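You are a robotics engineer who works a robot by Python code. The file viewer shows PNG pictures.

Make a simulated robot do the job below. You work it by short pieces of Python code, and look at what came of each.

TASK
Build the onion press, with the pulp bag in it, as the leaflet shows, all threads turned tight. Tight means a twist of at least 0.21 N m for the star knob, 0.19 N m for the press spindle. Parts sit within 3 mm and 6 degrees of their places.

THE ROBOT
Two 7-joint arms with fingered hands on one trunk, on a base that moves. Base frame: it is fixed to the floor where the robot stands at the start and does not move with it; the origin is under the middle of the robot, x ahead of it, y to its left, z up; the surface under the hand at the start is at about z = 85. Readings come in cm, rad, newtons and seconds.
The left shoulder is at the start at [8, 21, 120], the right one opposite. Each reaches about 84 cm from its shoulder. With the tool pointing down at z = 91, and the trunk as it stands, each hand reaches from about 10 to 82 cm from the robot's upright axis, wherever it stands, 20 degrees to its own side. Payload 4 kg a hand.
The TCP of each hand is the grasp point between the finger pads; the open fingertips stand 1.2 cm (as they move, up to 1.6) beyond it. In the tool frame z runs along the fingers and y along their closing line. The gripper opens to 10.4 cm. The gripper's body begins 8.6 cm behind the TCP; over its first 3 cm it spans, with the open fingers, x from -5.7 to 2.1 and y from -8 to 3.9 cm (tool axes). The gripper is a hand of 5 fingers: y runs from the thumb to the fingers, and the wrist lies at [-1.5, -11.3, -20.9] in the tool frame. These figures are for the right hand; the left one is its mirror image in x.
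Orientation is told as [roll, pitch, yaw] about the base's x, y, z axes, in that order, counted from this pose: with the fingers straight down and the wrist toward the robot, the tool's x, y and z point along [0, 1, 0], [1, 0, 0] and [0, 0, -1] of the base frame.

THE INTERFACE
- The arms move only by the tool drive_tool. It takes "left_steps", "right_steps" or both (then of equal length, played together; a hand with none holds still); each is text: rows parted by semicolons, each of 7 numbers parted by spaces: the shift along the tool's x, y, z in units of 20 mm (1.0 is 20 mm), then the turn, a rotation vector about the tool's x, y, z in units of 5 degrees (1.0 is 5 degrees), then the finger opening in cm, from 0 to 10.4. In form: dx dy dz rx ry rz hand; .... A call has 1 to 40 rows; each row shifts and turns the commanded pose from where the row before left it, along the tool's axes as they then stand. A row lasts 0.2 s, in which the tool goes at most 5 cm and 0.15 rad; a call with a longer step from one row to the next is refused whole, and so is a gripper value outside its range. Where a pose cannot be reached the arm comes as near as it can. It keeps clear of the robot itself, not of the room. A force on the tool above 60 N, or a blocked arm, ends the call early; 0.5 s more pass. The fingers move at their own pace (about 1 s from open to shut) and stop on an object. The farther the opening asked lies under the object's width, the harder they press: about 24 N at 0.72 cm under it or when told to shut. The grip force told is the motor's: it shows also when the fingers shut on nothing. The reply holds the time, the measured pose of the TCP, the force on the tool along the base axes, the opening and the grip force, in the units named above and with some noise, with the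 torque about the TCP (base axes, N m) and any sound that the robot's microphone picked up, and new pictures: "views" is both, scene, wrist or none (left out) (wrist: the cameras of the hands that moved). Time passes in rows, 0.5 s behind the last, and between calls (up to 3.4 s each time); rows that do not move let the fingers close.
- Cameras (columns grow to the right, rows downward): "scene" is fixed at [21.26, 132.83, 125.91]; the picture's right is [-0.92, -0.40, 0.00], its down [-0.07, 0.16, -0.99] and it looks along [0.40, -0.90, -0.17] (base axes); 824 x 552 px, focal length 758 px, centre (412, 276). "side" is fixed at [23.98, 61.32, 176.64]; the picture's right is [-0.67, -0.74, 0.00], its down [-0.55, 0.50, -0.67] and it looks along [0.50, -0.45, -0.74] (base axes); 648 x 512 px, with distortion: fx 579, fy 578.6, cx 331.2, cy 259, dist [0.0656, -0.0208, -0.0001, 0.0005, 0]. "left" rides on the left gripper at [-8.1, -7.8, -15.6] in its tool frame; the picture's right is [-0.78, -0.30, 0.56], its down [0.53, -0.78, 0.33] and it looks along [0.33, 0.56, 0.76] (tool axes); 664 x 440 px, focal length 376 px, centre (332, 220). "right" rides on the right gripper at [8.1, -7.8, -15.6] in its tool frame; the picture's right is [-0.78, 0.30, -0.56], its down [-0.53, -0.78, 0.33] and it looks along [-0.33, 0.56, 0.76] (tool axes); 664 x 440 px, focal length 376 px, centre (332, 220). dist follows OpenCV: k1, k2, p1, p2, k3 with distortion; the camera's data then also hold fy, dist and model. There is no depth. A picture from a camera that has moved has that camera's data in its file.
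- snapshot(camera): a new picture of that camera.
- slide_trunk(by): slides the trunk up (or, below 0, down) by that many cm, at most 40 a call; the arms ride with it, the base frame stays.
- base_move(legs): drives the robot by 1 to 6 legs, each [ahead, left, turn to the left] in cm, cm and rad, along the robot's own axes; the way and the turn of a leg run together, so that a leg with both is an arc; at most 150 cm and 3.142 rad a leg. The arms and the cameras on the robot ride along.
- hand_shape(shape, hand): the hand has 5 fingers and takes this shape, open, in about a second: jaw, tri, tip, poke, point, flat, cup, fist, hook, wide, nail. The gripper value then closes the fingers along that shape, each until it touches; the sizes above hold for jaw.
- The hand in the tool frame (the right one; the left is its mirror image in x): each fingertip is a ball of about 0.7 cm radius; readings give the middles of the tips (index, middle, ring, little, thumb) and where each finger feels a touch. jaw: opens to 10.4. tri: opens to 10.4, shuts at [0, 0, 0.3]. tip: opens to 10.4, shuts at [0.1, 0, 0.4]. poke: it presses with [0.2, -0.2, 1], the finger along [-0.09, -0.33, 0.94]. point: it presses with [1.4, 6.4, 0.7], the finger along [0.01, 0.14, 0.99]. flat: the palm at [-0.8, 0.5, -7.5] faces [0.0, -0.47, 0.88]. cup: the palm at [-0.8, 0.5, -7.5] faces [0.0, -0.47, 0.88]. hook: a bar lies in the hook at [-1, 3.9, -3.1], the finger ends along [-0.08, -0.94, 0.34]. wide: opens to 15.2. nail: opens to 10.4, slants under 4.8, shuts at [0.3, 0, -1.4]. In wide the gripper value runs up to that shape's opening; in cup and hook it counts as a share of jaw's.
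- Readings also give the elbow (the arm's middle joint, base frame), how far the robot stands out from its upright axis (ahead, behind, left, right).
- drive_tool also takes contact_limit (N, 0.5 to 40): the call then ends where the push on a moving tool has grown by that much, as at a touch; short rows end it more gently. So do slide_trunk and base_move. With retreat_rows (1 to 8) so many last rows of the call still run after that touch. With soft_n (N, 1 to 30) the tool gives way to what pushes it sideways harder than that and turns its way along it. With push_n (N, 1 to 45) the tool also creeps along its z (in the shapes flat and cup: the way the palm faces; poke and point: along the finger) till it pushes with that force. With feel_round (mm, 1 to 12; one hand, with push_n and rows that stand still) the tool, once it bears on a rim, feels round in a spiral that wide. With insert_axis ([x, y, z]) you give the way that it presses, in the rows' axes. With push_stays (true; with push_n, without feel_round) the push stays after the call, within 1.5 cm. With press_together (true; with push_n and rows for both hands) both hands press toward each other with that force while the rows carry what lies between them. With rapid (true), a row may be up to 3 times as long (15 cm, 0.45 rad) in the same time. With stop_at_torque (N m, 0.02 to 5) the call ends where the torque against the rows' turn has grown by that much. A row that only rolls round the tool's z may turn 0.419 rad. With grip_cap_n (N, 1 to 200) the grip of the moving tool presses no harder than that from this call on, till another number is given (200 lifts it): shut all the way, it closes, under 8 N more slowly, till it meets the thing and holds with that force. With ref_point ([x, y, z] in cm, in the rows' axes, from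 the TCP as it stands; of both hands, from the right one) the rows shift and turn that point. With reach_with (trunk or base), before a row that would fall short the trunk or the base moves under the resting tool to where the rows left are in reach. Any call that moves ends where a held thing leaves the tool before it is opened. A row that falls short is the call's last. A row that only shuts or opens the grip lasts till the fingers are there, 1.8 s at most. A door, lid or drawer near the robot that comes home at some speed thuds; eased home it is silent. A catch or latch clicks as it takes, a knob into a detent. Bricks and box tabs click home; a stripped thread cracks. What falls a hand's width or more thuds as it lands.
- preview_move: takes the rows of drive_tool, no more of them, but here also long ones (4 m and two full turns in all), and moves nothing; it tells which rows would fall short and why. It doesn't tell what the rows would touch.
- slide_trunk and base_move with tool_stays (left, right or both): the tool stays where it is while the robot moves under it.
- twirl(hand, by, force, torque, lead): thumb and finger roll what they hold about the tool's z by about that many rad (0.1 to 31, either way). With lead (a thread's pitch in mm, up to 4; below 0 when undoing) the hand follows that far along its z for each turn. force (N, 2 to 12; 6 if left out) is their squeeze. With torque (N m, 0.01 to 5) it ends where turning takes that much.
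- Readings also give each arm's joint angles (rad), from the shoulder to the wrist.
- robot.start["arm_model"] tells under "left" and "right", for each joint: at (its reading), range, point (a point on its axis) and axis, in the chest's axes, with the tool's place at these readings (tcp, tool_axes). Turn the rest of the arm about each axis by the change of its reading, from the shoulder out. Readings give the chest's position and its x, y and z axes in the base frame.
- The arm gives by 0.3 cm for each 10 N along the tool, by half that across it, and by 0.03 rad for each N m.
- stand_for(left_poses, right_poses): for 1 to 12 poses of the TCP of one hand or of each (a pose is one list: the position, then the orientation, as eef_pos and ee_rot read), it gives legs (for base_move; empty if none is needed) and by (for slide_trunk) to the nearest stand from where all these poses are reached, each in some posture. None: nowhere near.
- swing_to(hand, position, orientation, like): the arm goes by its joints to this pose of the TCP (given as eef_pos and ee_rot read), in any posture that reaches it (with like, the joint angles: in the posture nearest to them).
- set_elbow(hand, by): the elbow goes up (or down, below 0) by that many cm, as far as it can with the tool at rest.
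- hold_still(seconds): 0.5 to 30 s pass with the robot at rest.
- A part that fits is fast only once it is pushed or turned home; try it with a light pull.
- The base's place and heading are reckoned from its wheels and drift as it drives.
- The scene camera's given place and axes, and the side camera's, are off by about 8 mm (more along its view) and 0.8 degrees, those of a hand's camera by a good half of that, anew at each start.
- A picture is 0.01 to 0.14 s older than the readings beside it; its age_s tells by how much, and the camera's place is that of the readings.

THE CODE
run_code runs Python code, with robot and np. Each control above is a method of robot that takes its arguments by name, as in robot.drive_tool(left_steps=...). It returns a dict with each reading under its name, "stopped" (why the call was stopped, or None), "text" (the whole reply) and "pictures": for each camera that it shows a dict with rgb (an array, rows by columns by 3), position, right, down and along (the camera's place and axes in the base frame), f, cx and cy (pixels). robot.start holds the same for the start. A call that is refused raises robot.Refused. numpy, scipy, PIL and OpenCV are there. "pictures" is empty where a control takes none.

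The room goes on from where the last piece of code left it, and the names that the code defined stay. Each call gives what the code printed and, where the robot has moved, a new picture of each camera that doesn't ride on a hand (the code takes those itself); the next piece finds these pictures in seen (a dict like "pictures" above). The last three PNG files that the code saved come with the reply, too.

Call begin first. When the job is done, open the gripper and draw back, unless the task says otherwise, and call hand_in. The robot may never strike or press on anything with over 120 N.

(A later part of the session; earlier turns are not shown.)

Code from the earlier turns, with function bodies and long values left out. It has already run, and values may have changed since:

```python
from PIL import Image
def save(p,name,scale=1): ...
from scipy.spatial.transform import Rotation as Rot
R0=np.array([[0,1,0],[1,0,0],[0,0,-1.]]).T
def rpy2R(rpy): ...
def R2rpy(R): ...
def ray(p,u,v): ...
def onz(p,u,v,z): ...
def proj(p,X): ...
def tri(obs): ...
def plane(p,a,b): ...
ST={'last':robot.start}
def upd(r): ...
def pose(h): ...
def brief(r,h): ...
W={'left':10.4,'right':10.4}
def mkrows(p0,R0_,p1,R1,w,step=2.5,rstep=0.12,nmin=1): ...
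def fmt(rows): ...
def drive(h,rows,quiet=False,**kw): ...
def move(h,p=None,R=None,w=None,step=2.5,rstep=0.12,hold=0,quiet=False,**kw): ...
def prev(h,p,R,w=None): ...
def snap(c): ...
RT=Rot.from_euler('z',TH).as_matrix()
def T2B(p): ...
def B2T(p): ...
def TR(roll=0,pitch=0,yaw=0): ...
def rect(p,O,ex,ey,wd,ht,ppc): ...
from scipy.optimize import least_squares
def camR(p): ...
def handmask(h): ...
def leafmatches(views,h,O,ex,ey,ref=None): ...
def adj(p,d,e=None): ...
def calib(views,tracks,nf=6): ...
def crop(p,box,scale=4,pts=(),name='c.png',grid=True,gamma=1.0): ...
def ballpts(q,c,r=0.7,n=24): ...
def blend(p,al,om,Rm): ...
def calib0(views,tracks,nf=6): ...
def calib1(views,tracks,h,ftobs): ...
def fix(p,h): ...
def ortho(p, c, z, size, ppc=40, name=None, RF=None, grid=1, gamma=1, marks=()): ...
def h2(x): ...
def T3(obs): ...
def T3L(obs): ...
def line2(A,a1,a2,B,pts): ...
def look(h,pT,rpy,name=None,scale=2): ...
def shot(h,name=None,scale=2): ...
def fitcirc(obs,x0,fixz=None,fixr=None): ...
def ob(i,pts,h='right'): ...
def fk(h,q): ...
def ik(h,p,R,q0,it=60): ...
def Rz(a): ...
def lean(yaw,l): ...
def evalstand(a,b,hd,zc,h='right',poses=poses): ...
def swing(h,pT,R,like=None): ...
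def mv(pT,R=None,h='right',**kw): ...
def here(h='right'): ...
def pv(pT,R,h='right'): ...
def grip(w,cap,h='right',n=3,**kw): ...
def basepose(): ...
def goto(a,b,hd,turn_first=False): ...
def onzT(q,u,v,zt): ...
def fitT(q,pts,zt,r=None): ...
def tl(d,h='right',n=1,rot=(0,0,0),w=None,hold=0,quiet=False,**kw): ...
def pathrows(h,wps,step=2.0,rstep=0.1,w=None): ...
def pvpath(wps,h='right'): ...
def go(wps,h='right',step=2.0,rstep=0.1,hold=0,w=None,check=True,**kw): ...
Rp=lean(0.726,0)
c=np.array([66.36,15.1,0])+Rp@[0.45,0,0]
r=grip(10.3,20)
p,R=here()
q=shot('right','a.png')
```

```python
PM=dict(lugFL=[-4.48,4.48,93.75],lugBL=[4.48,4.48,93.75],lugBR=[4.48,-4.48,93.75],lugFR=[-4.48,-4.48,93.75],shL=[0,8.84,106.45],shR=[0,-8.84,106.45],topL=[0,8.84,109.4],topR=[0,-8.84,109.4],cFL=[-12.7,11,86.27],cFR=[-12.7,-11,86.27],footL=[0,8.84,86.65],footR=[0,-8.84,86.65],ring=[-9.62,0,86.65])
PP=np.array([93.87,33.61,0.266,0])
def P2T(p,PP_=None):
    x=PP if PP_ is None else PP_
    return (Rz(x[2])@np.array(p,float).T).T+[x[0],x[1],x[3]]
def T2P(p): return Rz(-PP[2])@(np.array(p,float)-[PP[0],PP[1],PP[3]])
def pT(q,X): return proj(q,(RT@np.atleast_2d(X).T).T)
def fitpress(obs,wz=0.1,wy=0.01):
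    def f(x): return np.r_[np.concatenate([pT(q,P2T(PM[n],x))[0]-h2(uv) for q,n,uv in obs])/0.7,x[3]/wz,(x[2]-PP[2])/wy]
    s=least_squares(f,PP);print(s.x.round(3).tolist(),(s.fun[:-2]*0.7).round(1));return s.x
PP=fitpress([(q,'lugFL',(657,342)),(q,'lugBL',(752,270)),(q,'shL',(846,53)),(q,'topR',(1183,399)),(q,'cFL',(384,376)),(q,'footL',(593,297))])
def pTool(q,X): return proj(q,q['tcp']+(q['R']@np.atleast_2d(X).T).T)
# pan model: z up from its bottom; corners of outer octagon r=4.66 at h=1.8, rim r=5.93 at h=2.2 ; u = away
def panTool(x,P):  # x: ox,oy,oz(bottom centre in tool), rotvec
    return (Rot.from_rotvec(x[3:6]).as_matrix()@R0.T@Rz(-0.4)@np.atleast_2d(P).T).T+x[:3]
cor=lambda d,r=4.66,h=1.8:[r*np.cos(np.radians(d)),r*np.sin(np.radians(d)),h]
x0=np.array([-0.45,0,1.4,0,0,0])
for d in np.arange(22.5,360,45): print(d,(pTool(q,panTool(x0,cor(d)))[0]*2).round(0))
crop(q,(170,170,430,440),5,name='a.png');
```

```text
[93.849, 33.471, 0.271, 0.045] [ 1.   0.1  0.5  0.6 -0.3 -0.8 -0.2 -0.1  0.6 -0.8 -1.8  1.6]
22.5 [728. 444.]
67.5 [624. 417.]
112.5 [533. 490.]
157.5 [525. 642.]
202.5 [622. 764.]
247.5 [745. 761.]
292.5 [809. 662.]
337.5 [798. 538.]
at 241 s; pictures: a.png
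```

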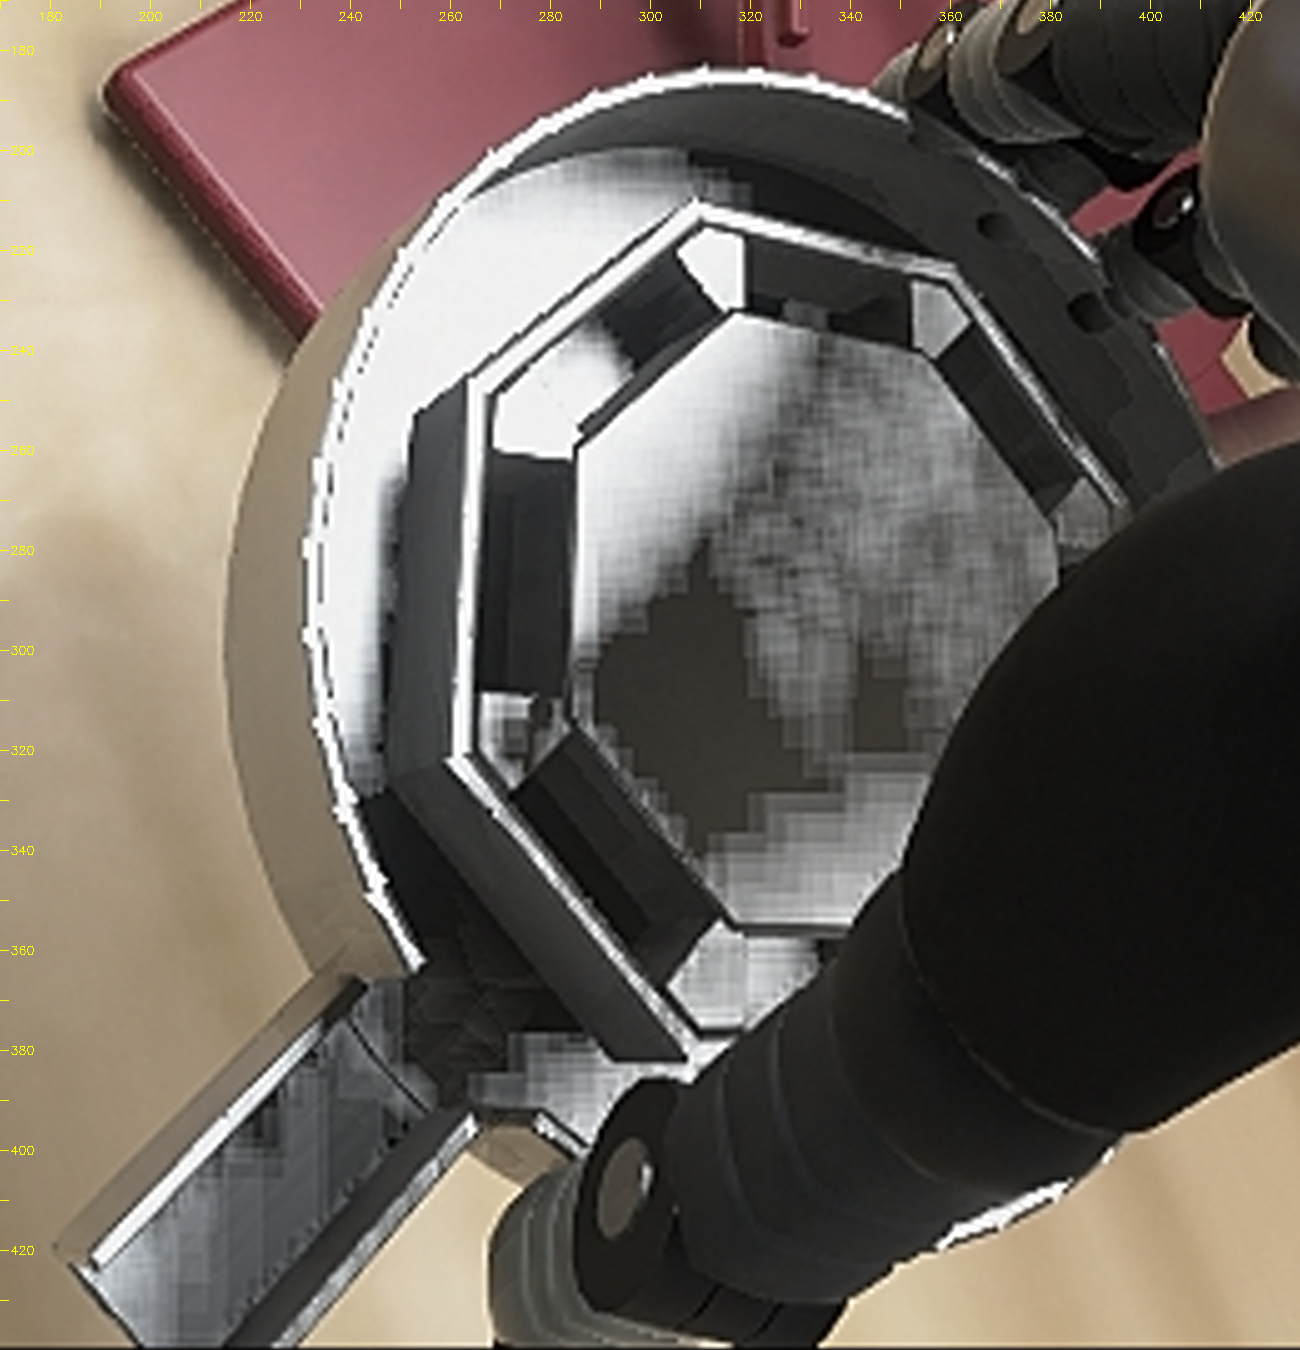

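```python
cp=lambda X,Y:np.array([170+X/5,170+Y/5])
oc={22.5:cp(957,265),67.5:cp(697,200),112.5:cp(469,379),157.5:cp(447,760),202.5:cp(690,1060)}
rim=[cp(*p) for p in [(715,76),(890,108),(500,152),(400,262),(316,480),(313,630),(345,800),(415,960),(1000,1215),(1095,257),(560,1132)]]
tt=np.linspace(0,2*np.pi,1440)
def fpan(x):
    e=[pTool(q,panTool(x,cor(d,4.68)))[0]-uv for d,uv in oc.items()]
    C=pTool(q,panTool(x,np.c_[5.93*np.cos(tt),5.93*np.sin(tt),0*tt+2.2]))
    return np.r_[np.concatenate(e),[np.linalg.norm(C-uv,axis=1).min() for uv in rim],x[3:5]/0.02]
s=least_squares(fpan,x0,diff_step=None,x_scale=[1,1,1,.1,.1,.1]);xp=s.x;print(xp.round(3).tolist(),s.fun.round(1))
Rpan=Rot.from_rotvec(xp[3:6]).as_matrix()@R0.T@Rz(-0.4)
def panpose(z,du=0,dv=0,dy=0):
    R=Rz(PP[2]+dy)@Rpan.T;return P2T([du,dv,z])-R@xp[:3],R
print(panpose(93.25),R2rpy(panpose(93.25)[1]))
go([panpose(99,-16),panpose(97,-8),panpose(96,0)],step=1.0,hold=1,contact_limit=6)
q=shot('right','a.png')
```

```text
[-0.454, 0.035, 1.668, 0.004, 0.002, -0.001] [-0.3 -0.3  0.1 -0.3  0.7 -0.1  1.  -0.8  0.7 -0.5  0.1  0.2  0.3  0.1  0.4  0.5  0.8  0.7  0.1  0.3  0.5  0.2  0.1]
(array([93.53, 33.8 , 94.96]), array([[-0.62,  0.78,  0.  ],
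       [ 0.78,  0.62,  0.  ],
       [-0.  ,  0.  , -1.  ]])) [-0.   -0.    0.67]
every row is in reach
right pos [84.66 52.18 97.75] rot [0.001, -0.004, 0.877] F [-0.1, -1.0, -5.2] T [0.02, 0.0, 0.01] w 11.21 g 19.9 stop None
   > right_touch: [[0.63, 5.82, -0.45], [-0.96, 5.91, 0.17], [-2.65, 5.53, -0.12], -, [-0.06, -5.94, -0.73]]
   > right joints allow a turn about the tool's z of: [2.094, -1.222]
at 250 s; pictures: scene, side, a.png
```

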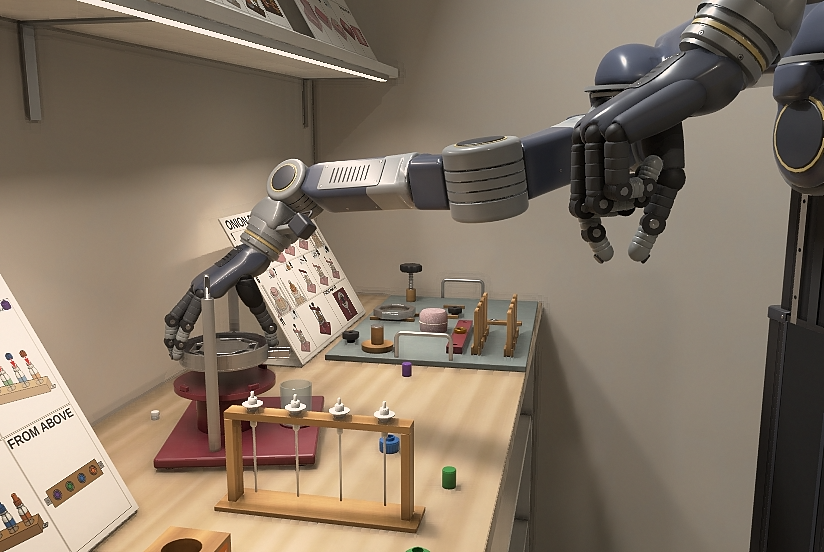

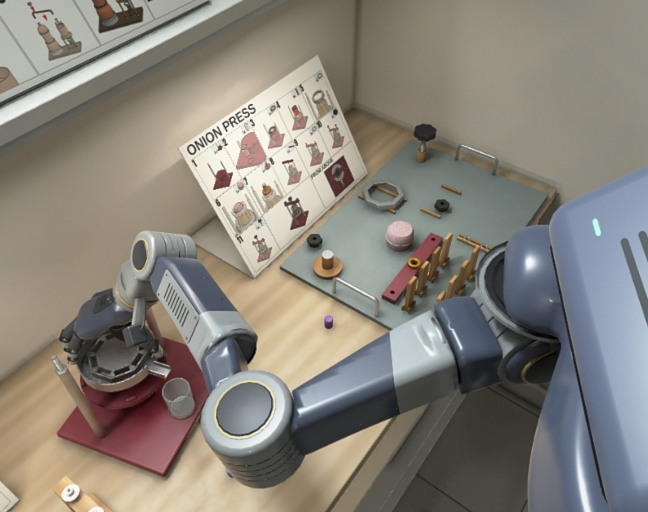

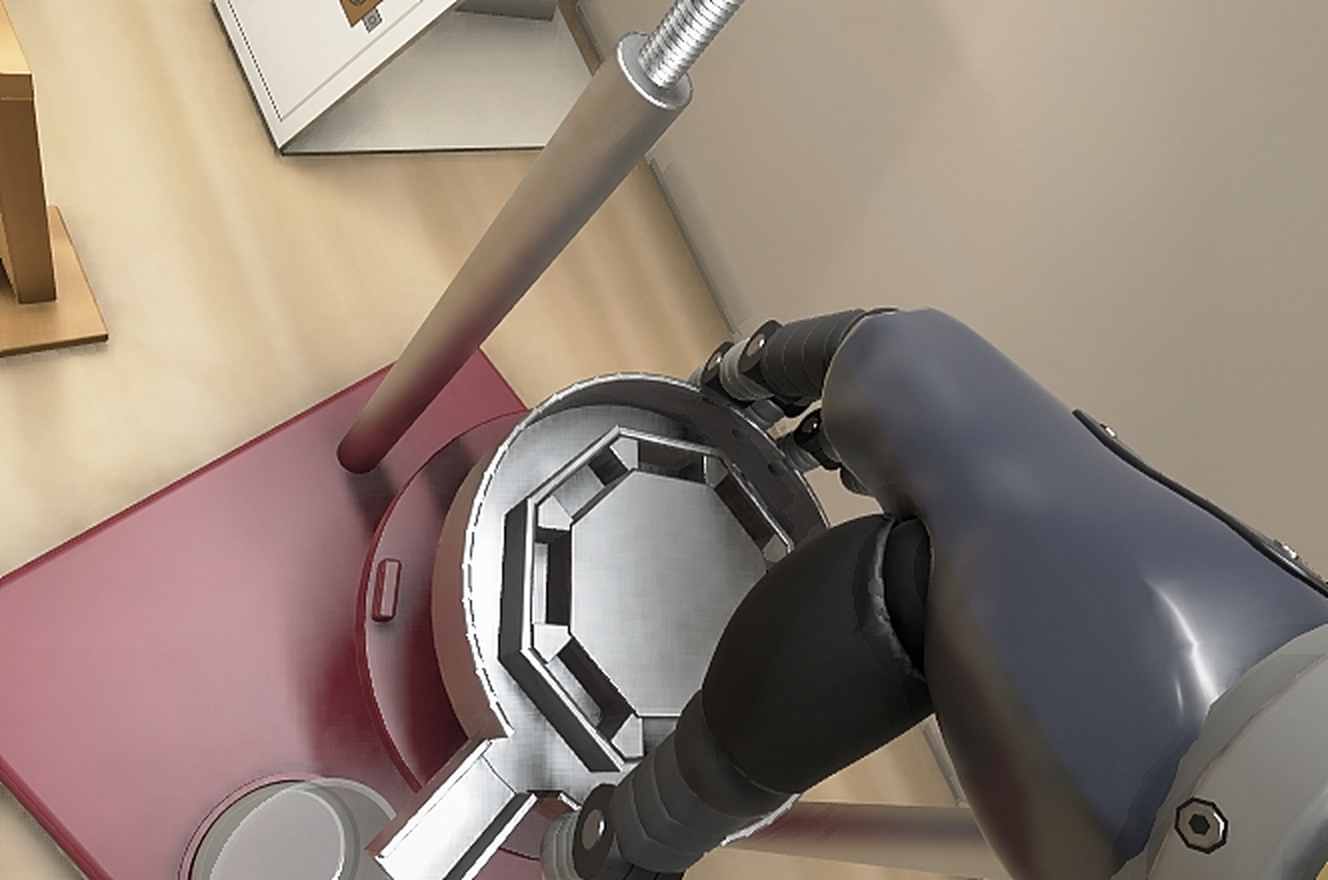

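```python
def circ(r,z,c=(0,0),n=48):
    t=np.linspace(0,2*np.pi,n,endpoint=False);return np.c_[c[0]+r*np.cos(t),c[1]+r*np.sin(t),0*t+z]
pts=np.vstack([pT(q,P2T(np.array(list(PM.values())))),pT(q,P2T(circ(6.9,93.25,n=72))),pTool(q,panTool(xp,circ(5.93,2.2))),pTool(q,panTool(xp,[cor(d,4.68) for d in np.arange(22.5,360,45)]))])
crop(q,(160,170,430,440),5,pts,name='a.png');crop(q,(290,0,380,70),6,pts,name='b.png');
```

```text
at 250 s; pictures: a.png, b.png
```

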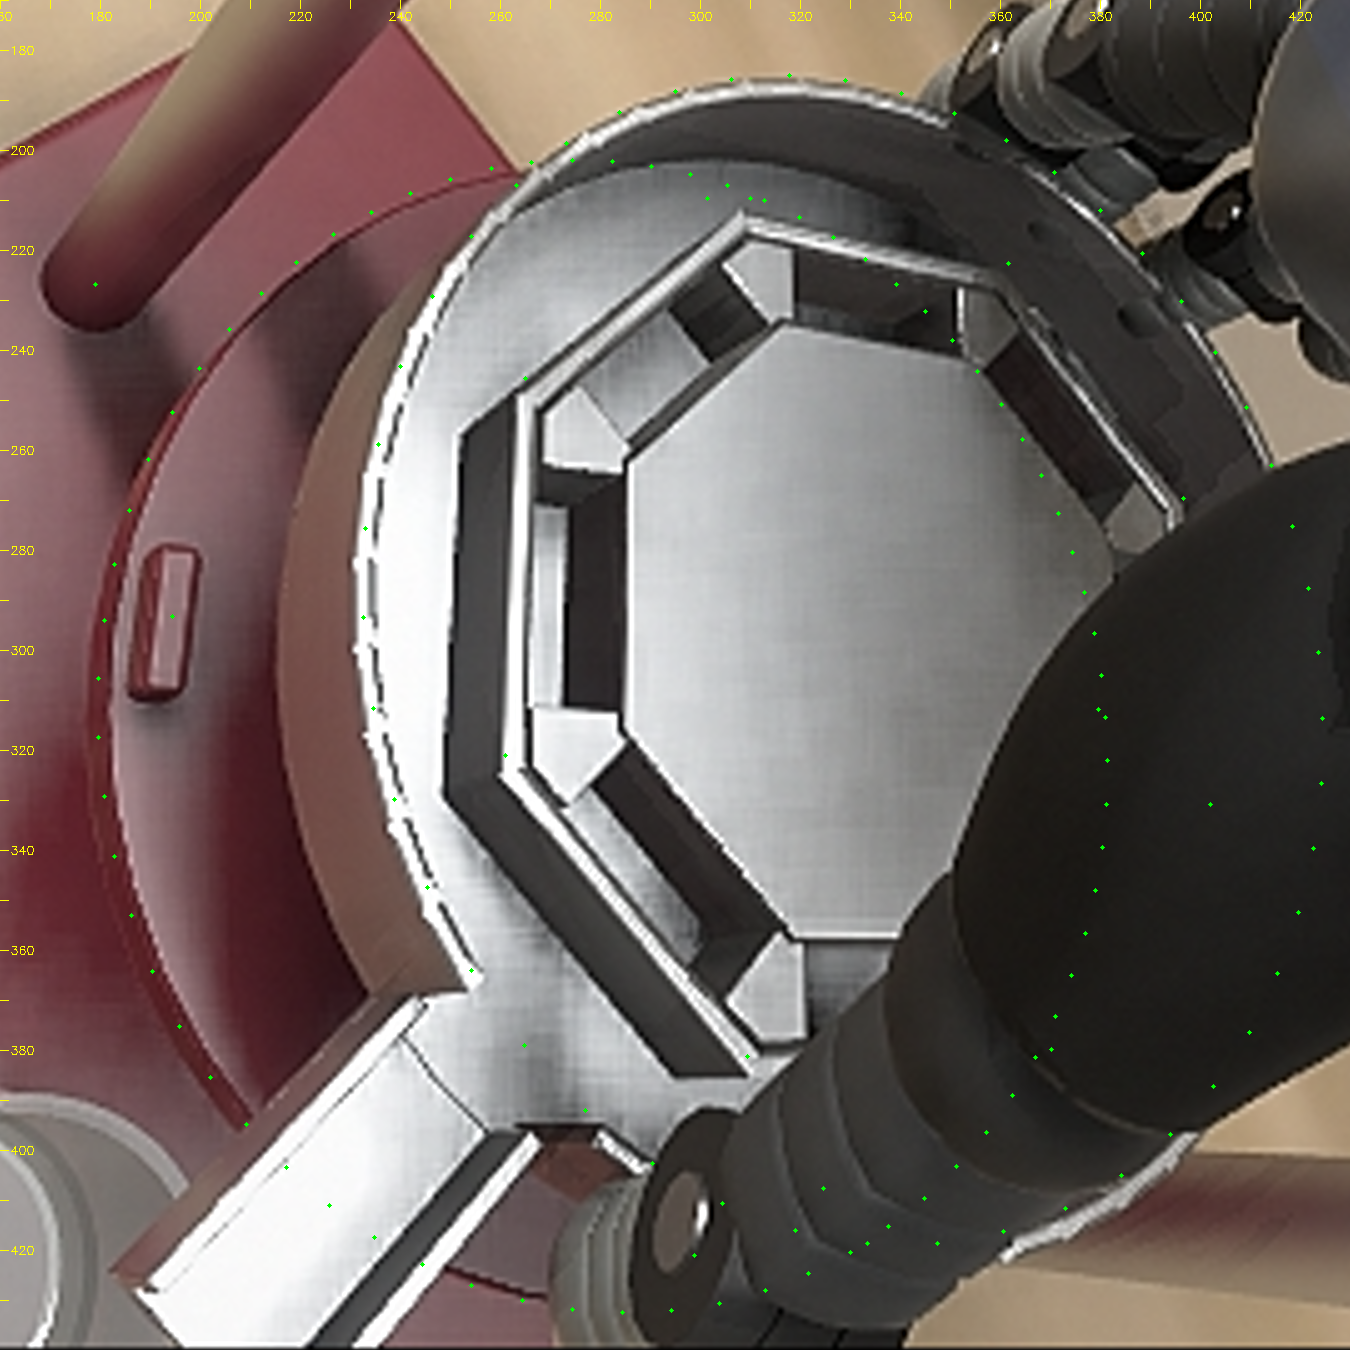

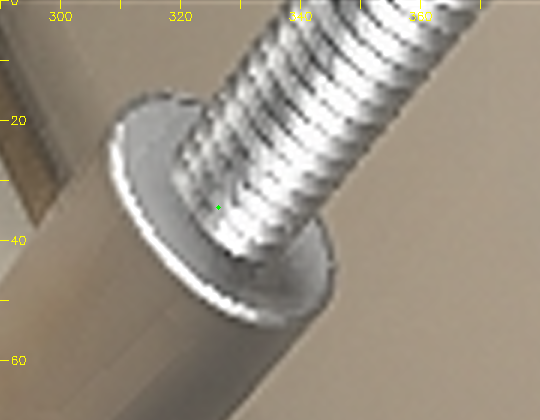

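```python
cp=lambda X,Y:np.array([160+X/5,170+Y/5])
oc={22.5:cp(1000,278),67.5:cp(742,213),112.5:cp(517,395),157.5:cp(500,775),202.5:cp(750,1076)}
rim=[cp(*p) for p in [(790,88),(930,117),(590,140),(455,272),(367,500),(364,650),(396,820),(470,975),(1050,1232),(1100,220),(610,1145)]]
s=least_squares(fpan,xp,x_scale=[1,1,1,.1,.1,.1]);xp=s.x;print(xp.round(3).tolist(),s.fun.round(1))
Rpan=Rot.from_rotvec(xp[3:6]).as_matrix()@R0.T@Rz(-0.4)
go([panpose(94.2)],step=0.5,hold=1,contact_limit=4)
q=shot('right')
pts=np.vstack([pT(q,P2T(np.array(list(PM.values())))),pT(q,P2T(circ(6.8,93.25,n=72))),pTool(q,panTool(xp,circ(5.93,2.2))),pTool(q,panTool(xp,[cor(d,4.68) for d in np.arange(22.5,360,45)]))])
crop(q,(160,170,430,440),5,pts,name='a.png')
print(T2P(B2T(q['tcp']+q['R']@xp[:3])))
```

```text
[-0.525, -0.095, 1.713, 0.013, -0.005, -0.008] [ 0.5 -0.8  0.4 -0.2  0.8  0.1  1.  -0.2  0.2 -0.6  0.3  0.2  0.1  0.5  0.1  0.4  0.2  1.   0.3  0.8  0.3  0.7 -0.3]
every row is in reach
right pos [84.7  52.41 95.88] rot [0.007, -0.009, 0.867] F [0.5, 0.5, -4.3] T [0.02, 0.05, 0.01] w 11.23 g 19.3 stop None
   > right_touch: [[0.56, 5.79, -0.51], [-1.03, 5.91, 0.29], [-2.59, 5.43, -0.08], -, [0.0, -6.02, -0.77]]
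   > right joints allow a turn about the tool's z of: [2.094, -1.222]
[ 0.04  0.03 94.13]
at 252 s; pictures: scene, side, a.png
```

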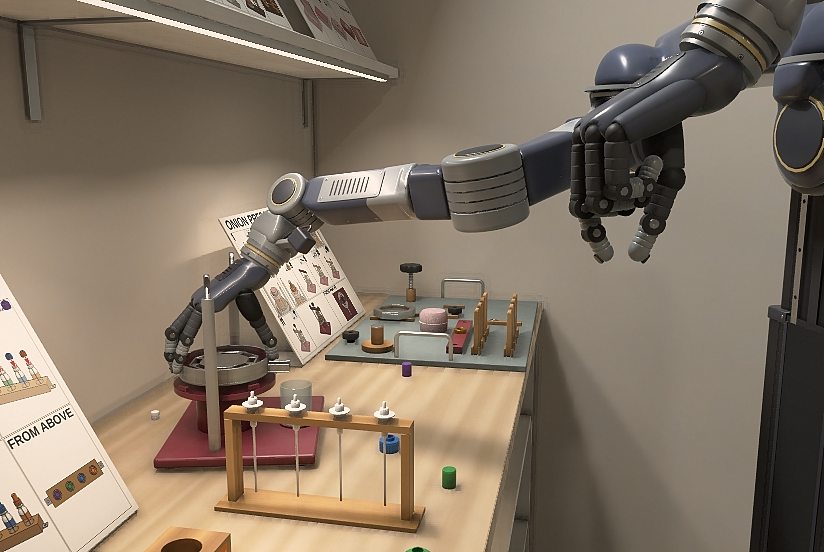

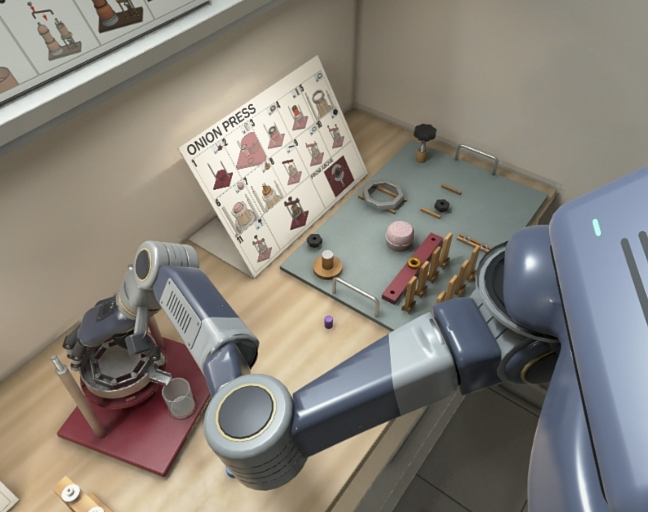

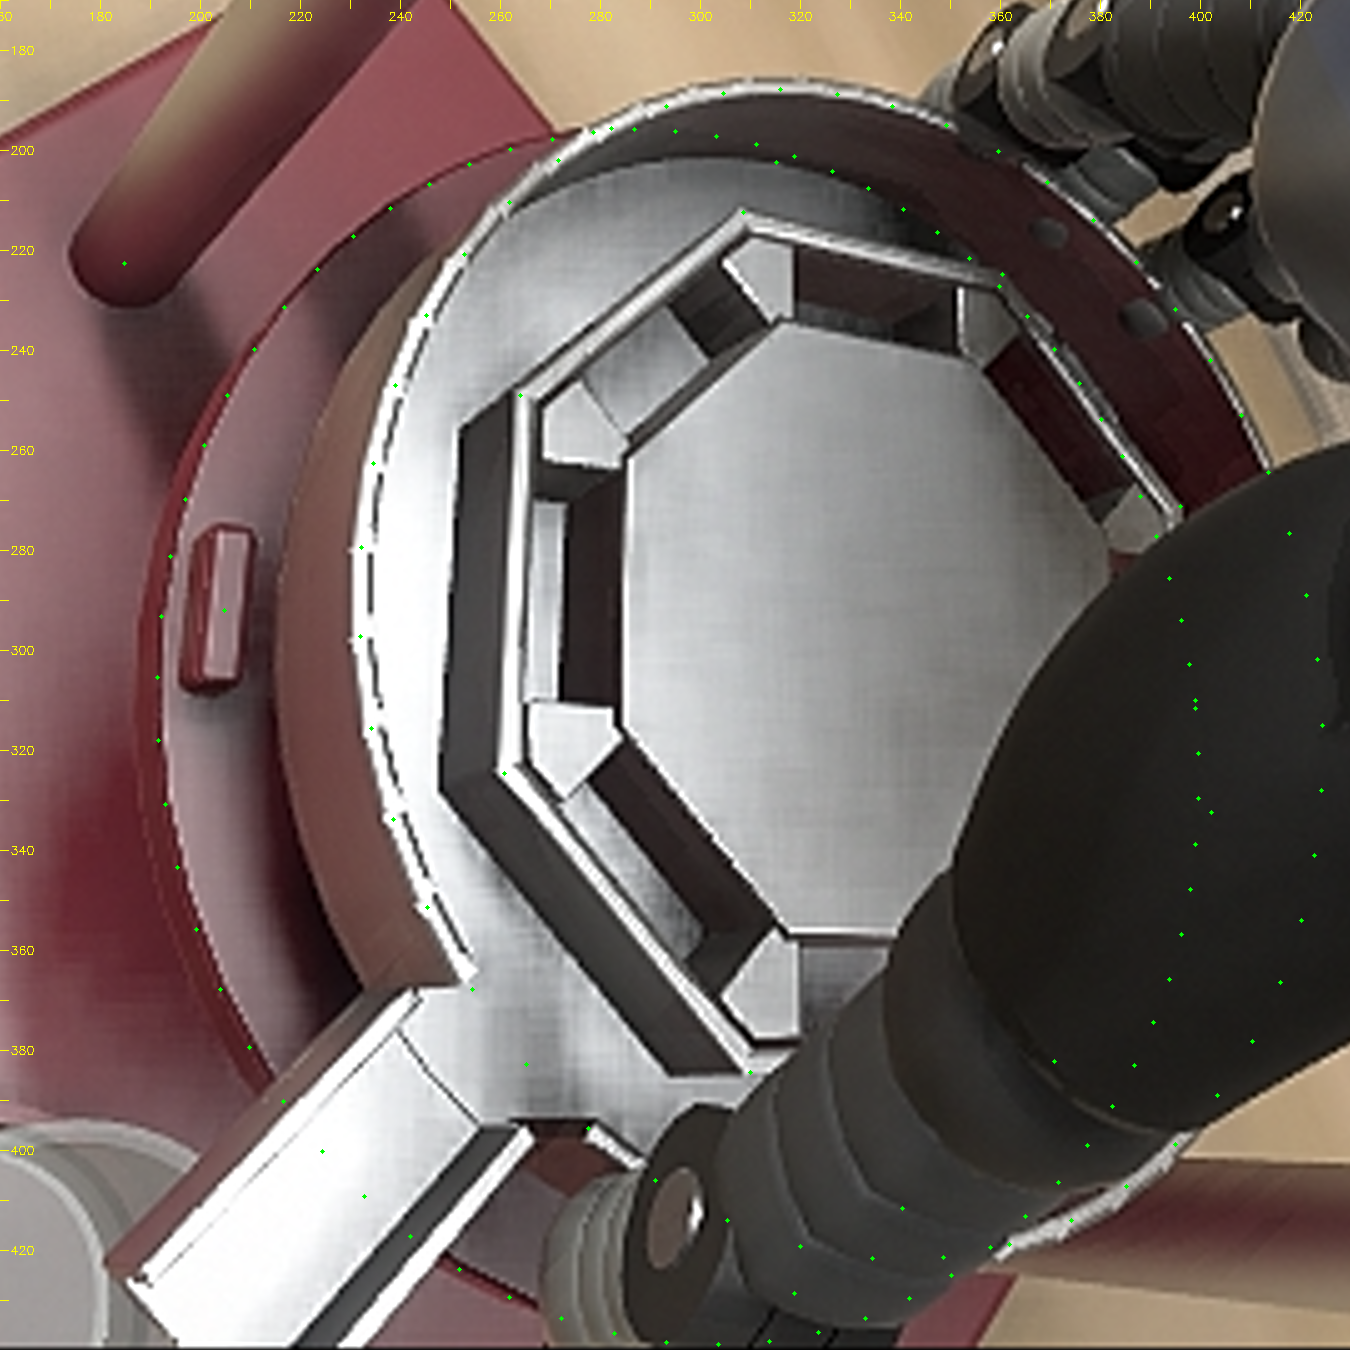

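```python
def down(d,step=0.1,h='right',**kw):
    p,R=pose(h);n=int(np.ceil(abs(d)/step));return tl(R.T@[0,0,-d],h,n=n,**kw)
down(1.4,contact_limit=6)
q=shot('right');print(T2P(B2T(q['tcp']+q['R']@xp[:3])),ST['last']['right_mean force'])
crop(q,(160,170,430,440),4,name='a.png');
```

```text
right pos [84.76 52.42 94.85] rot [0.005, -0.014, 0.866] F [0.1, -0.3, -3.0] T [0.04, -0.02, -0.02] w 11.27 g 19.6 stop stopped in row 14 (right hand): the force on the tool changed by as much as was asked; the commanded pose now lies on the row's line, as far along as the tool got
   > right_touch: [[0.57, 5.83, -0.52], [-1.01, 5.9, 0.23], [-2.64, 5.51, -0.17], -, [-0.03, -6.06, -0.72]]
   > right joints allow a turn about the tool's z of: [2.094, -1.222]
   > stopped in row 14 (right hand): the force on the tool changed by as much as was asked; the commanded pose now lies on the row's line, as far along as the tool got
[ 0.11  0.02 93.09] [0.29, -0.42, -2.71]
at 256 s; pictures: scene, side, a.png
```

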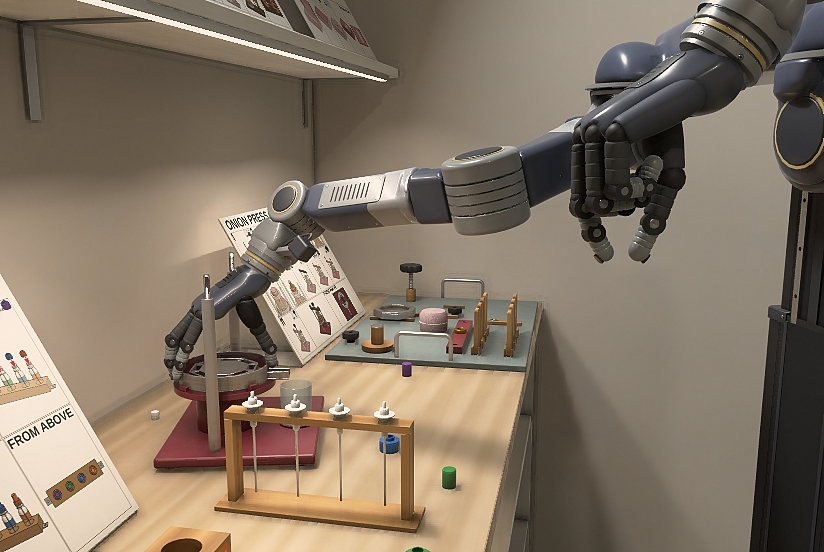

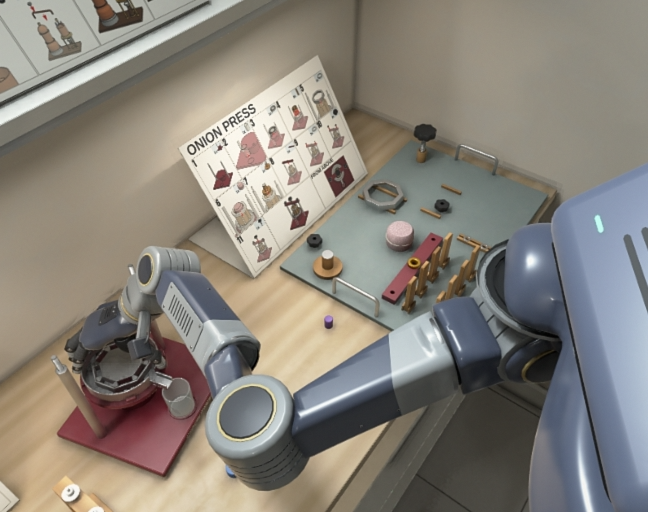

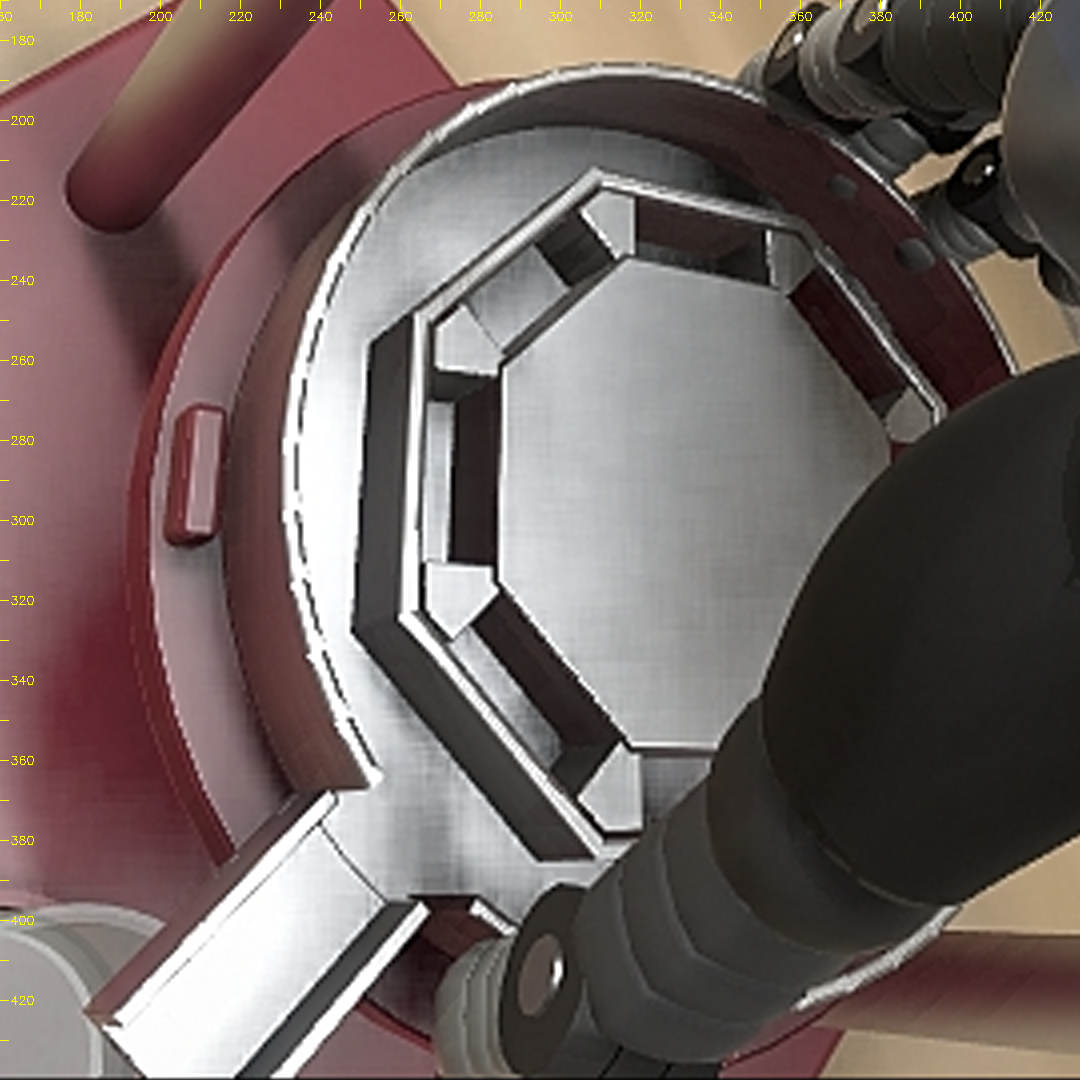

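```python
down(0.12,quiet=True)
tl([0,0,0],w=13.4,hold=3,quiet=True)
p,R=here();uP=Rz(PP[2])@[1,0,0];vP=Rz(PP[2])@[0,1,0]
go([(p+[0,0,6],R),(p+[0,0,8]-uP*16,R)],step=1.5,contact_limit=6)
r=upd(robot.hand_shape(shape='tri',hand='right'));W['right']=10.4
tl([0,0,0],w=2.5,hold=3,quiet=True)
a=look('right',[86,22,113],[0,0,0.5],'a.png')
b=look('right',[82,30,108],[0,-0.1,0.1],'b.png')
```

```text
every row is in reach
right pos [ 70.39  45.06 102.78] rot [0.005, -0.015, 0.867] F [0.9, 0.3, 0.2] T [-0.01, 0.01, -0.02] w 13.27 g 0.0 stop None
   > right joints allow a turn about the tool's z of: [3.665, -2.094]
40 err 0.27 [0. 0. 0.] elbow [ 57.89  37.63 128.5 ]
41 err 0.24 [-0. -0. -0.] elbow [ 43.97  42.86 121.42]
at 276 s; pictures: scene, side, a.png, b.png
```

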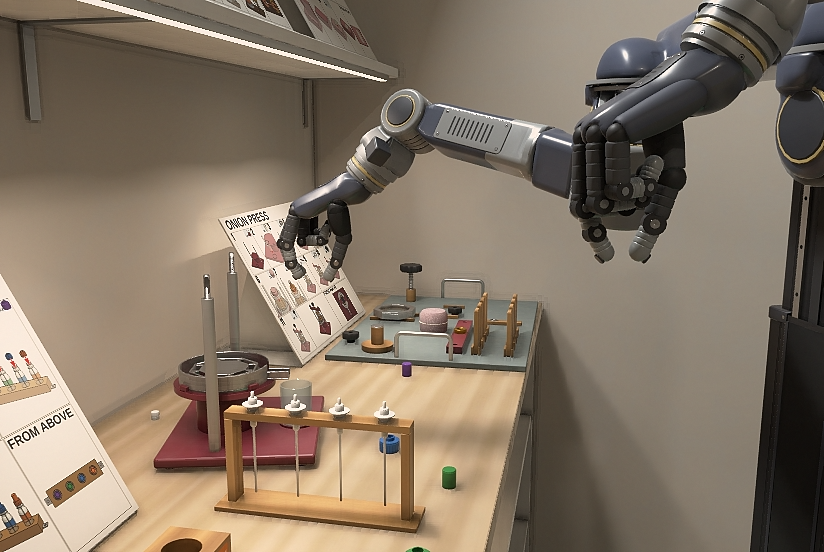

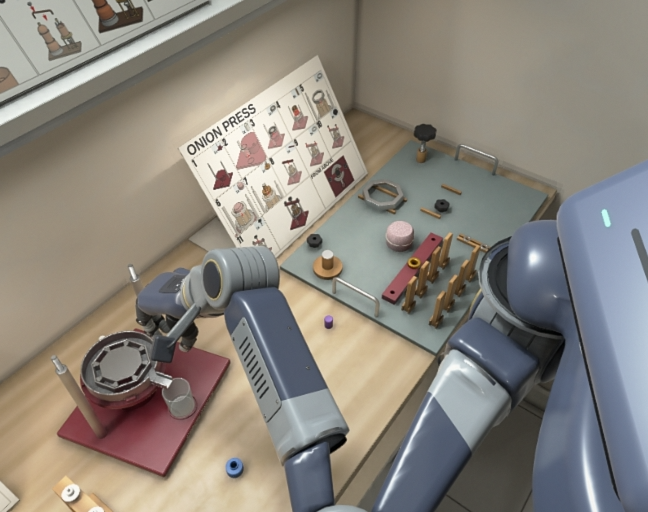

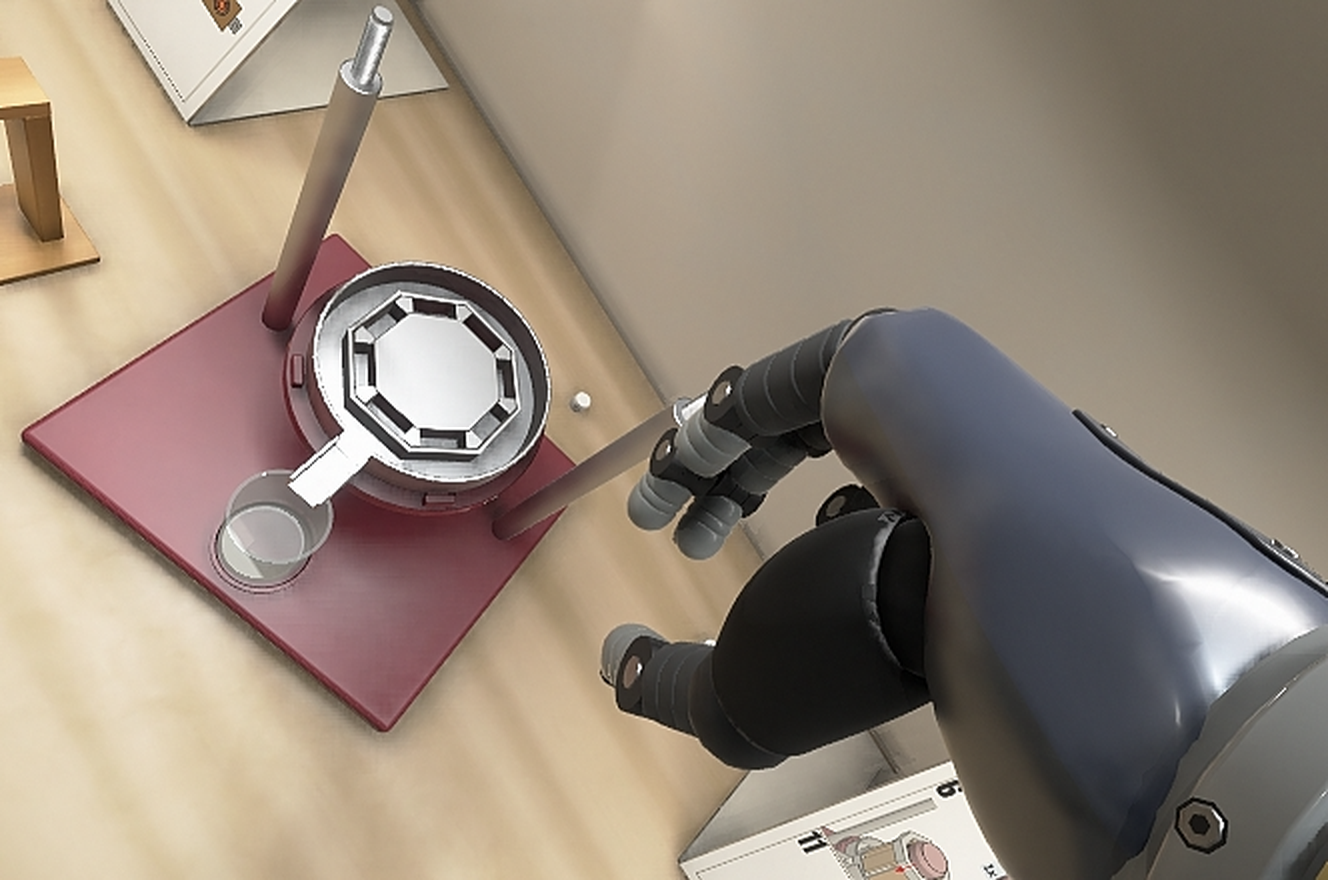

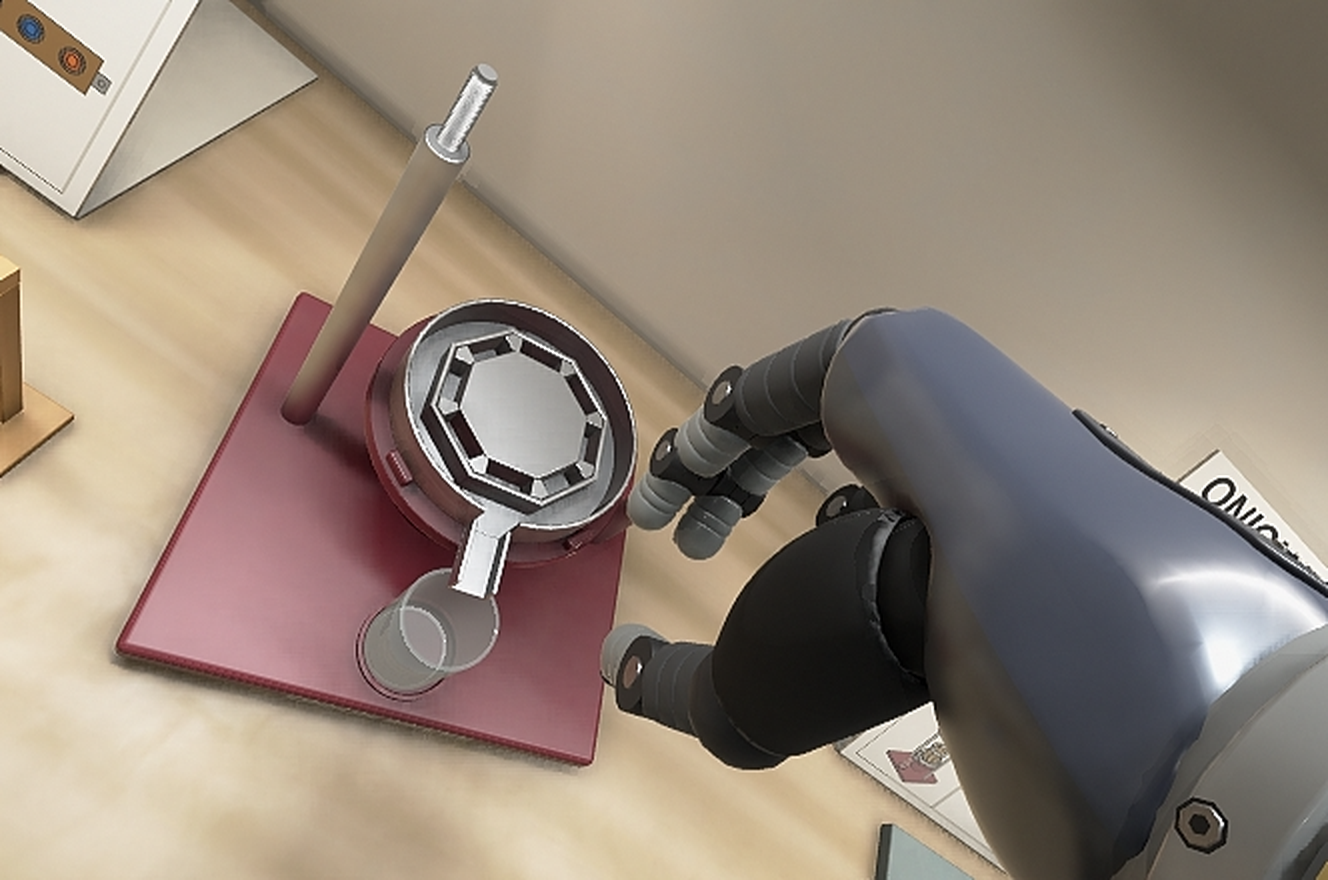

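```python
def orthoP(q,c,z,size,ppc=60,name=None,marks=(),gamma=1,grid=1):
    q2=dict(q);q2['position']=np.array(q['position'])-RT@[PP[0],PP[1],PP[3]]
    return ortho(q2,c,z,size,ppc,name,RF=RT@Rz(PP[2]),marks=marks,gamma=gamma,grid=grid)
def slotmarks(ri=3.12,ro=3.98,hw=1.15):
    return [(Rz(k*np.pi/4)@[r,s*hw,0])[:2] for k in range(8) for r in (ri,ro) for s in (-1,1)]
print(fitpress([(a,'lugFL',(297,370)),(a,'lugFR',(441,497)),(a,'shL',(362,78)),(a,'topL',(382,15)),(a,'cFL',(24,433)),(a,'cFR',(384,727)),(a,'footL',(276,317)),(a,'footR',(506,527))]))
print(fitpress([(b,'lugFL',(399,465)),(b,'shL',(447,145)),(b,'topL',(485,74)),(b,'cFL',(118,646)),(b,'cFR',(589,761)),(b,'footL',(296,411))]))
Image.fromarray(np.hstack([orthoP(x,(-1.5,0),94.9,(16,13),70,marks=slotmarks()) for x in (a,b)])).save('a.png')
```

```text
[93.958, 33.506, 0.274, -0.114] [ 0.9 -0.8 -0.4  0.1 -0.2 -1.2  0.5 -0.   0.2  0.9  0.3  0.6  0.1  0.7 -1.7  0.1]
[93.96 33.51  0.27 -0.11]
[94.032, 33.596, 0.272, -0.061] [ 0.7  0.1 -0.4 -1.1 -0.1 -0.1  1.   0.5 -1.2  0.6 -0.   0.4]
[94.03 33.6   0.27 -0.06]
at 276 s; pictures: a.png
```

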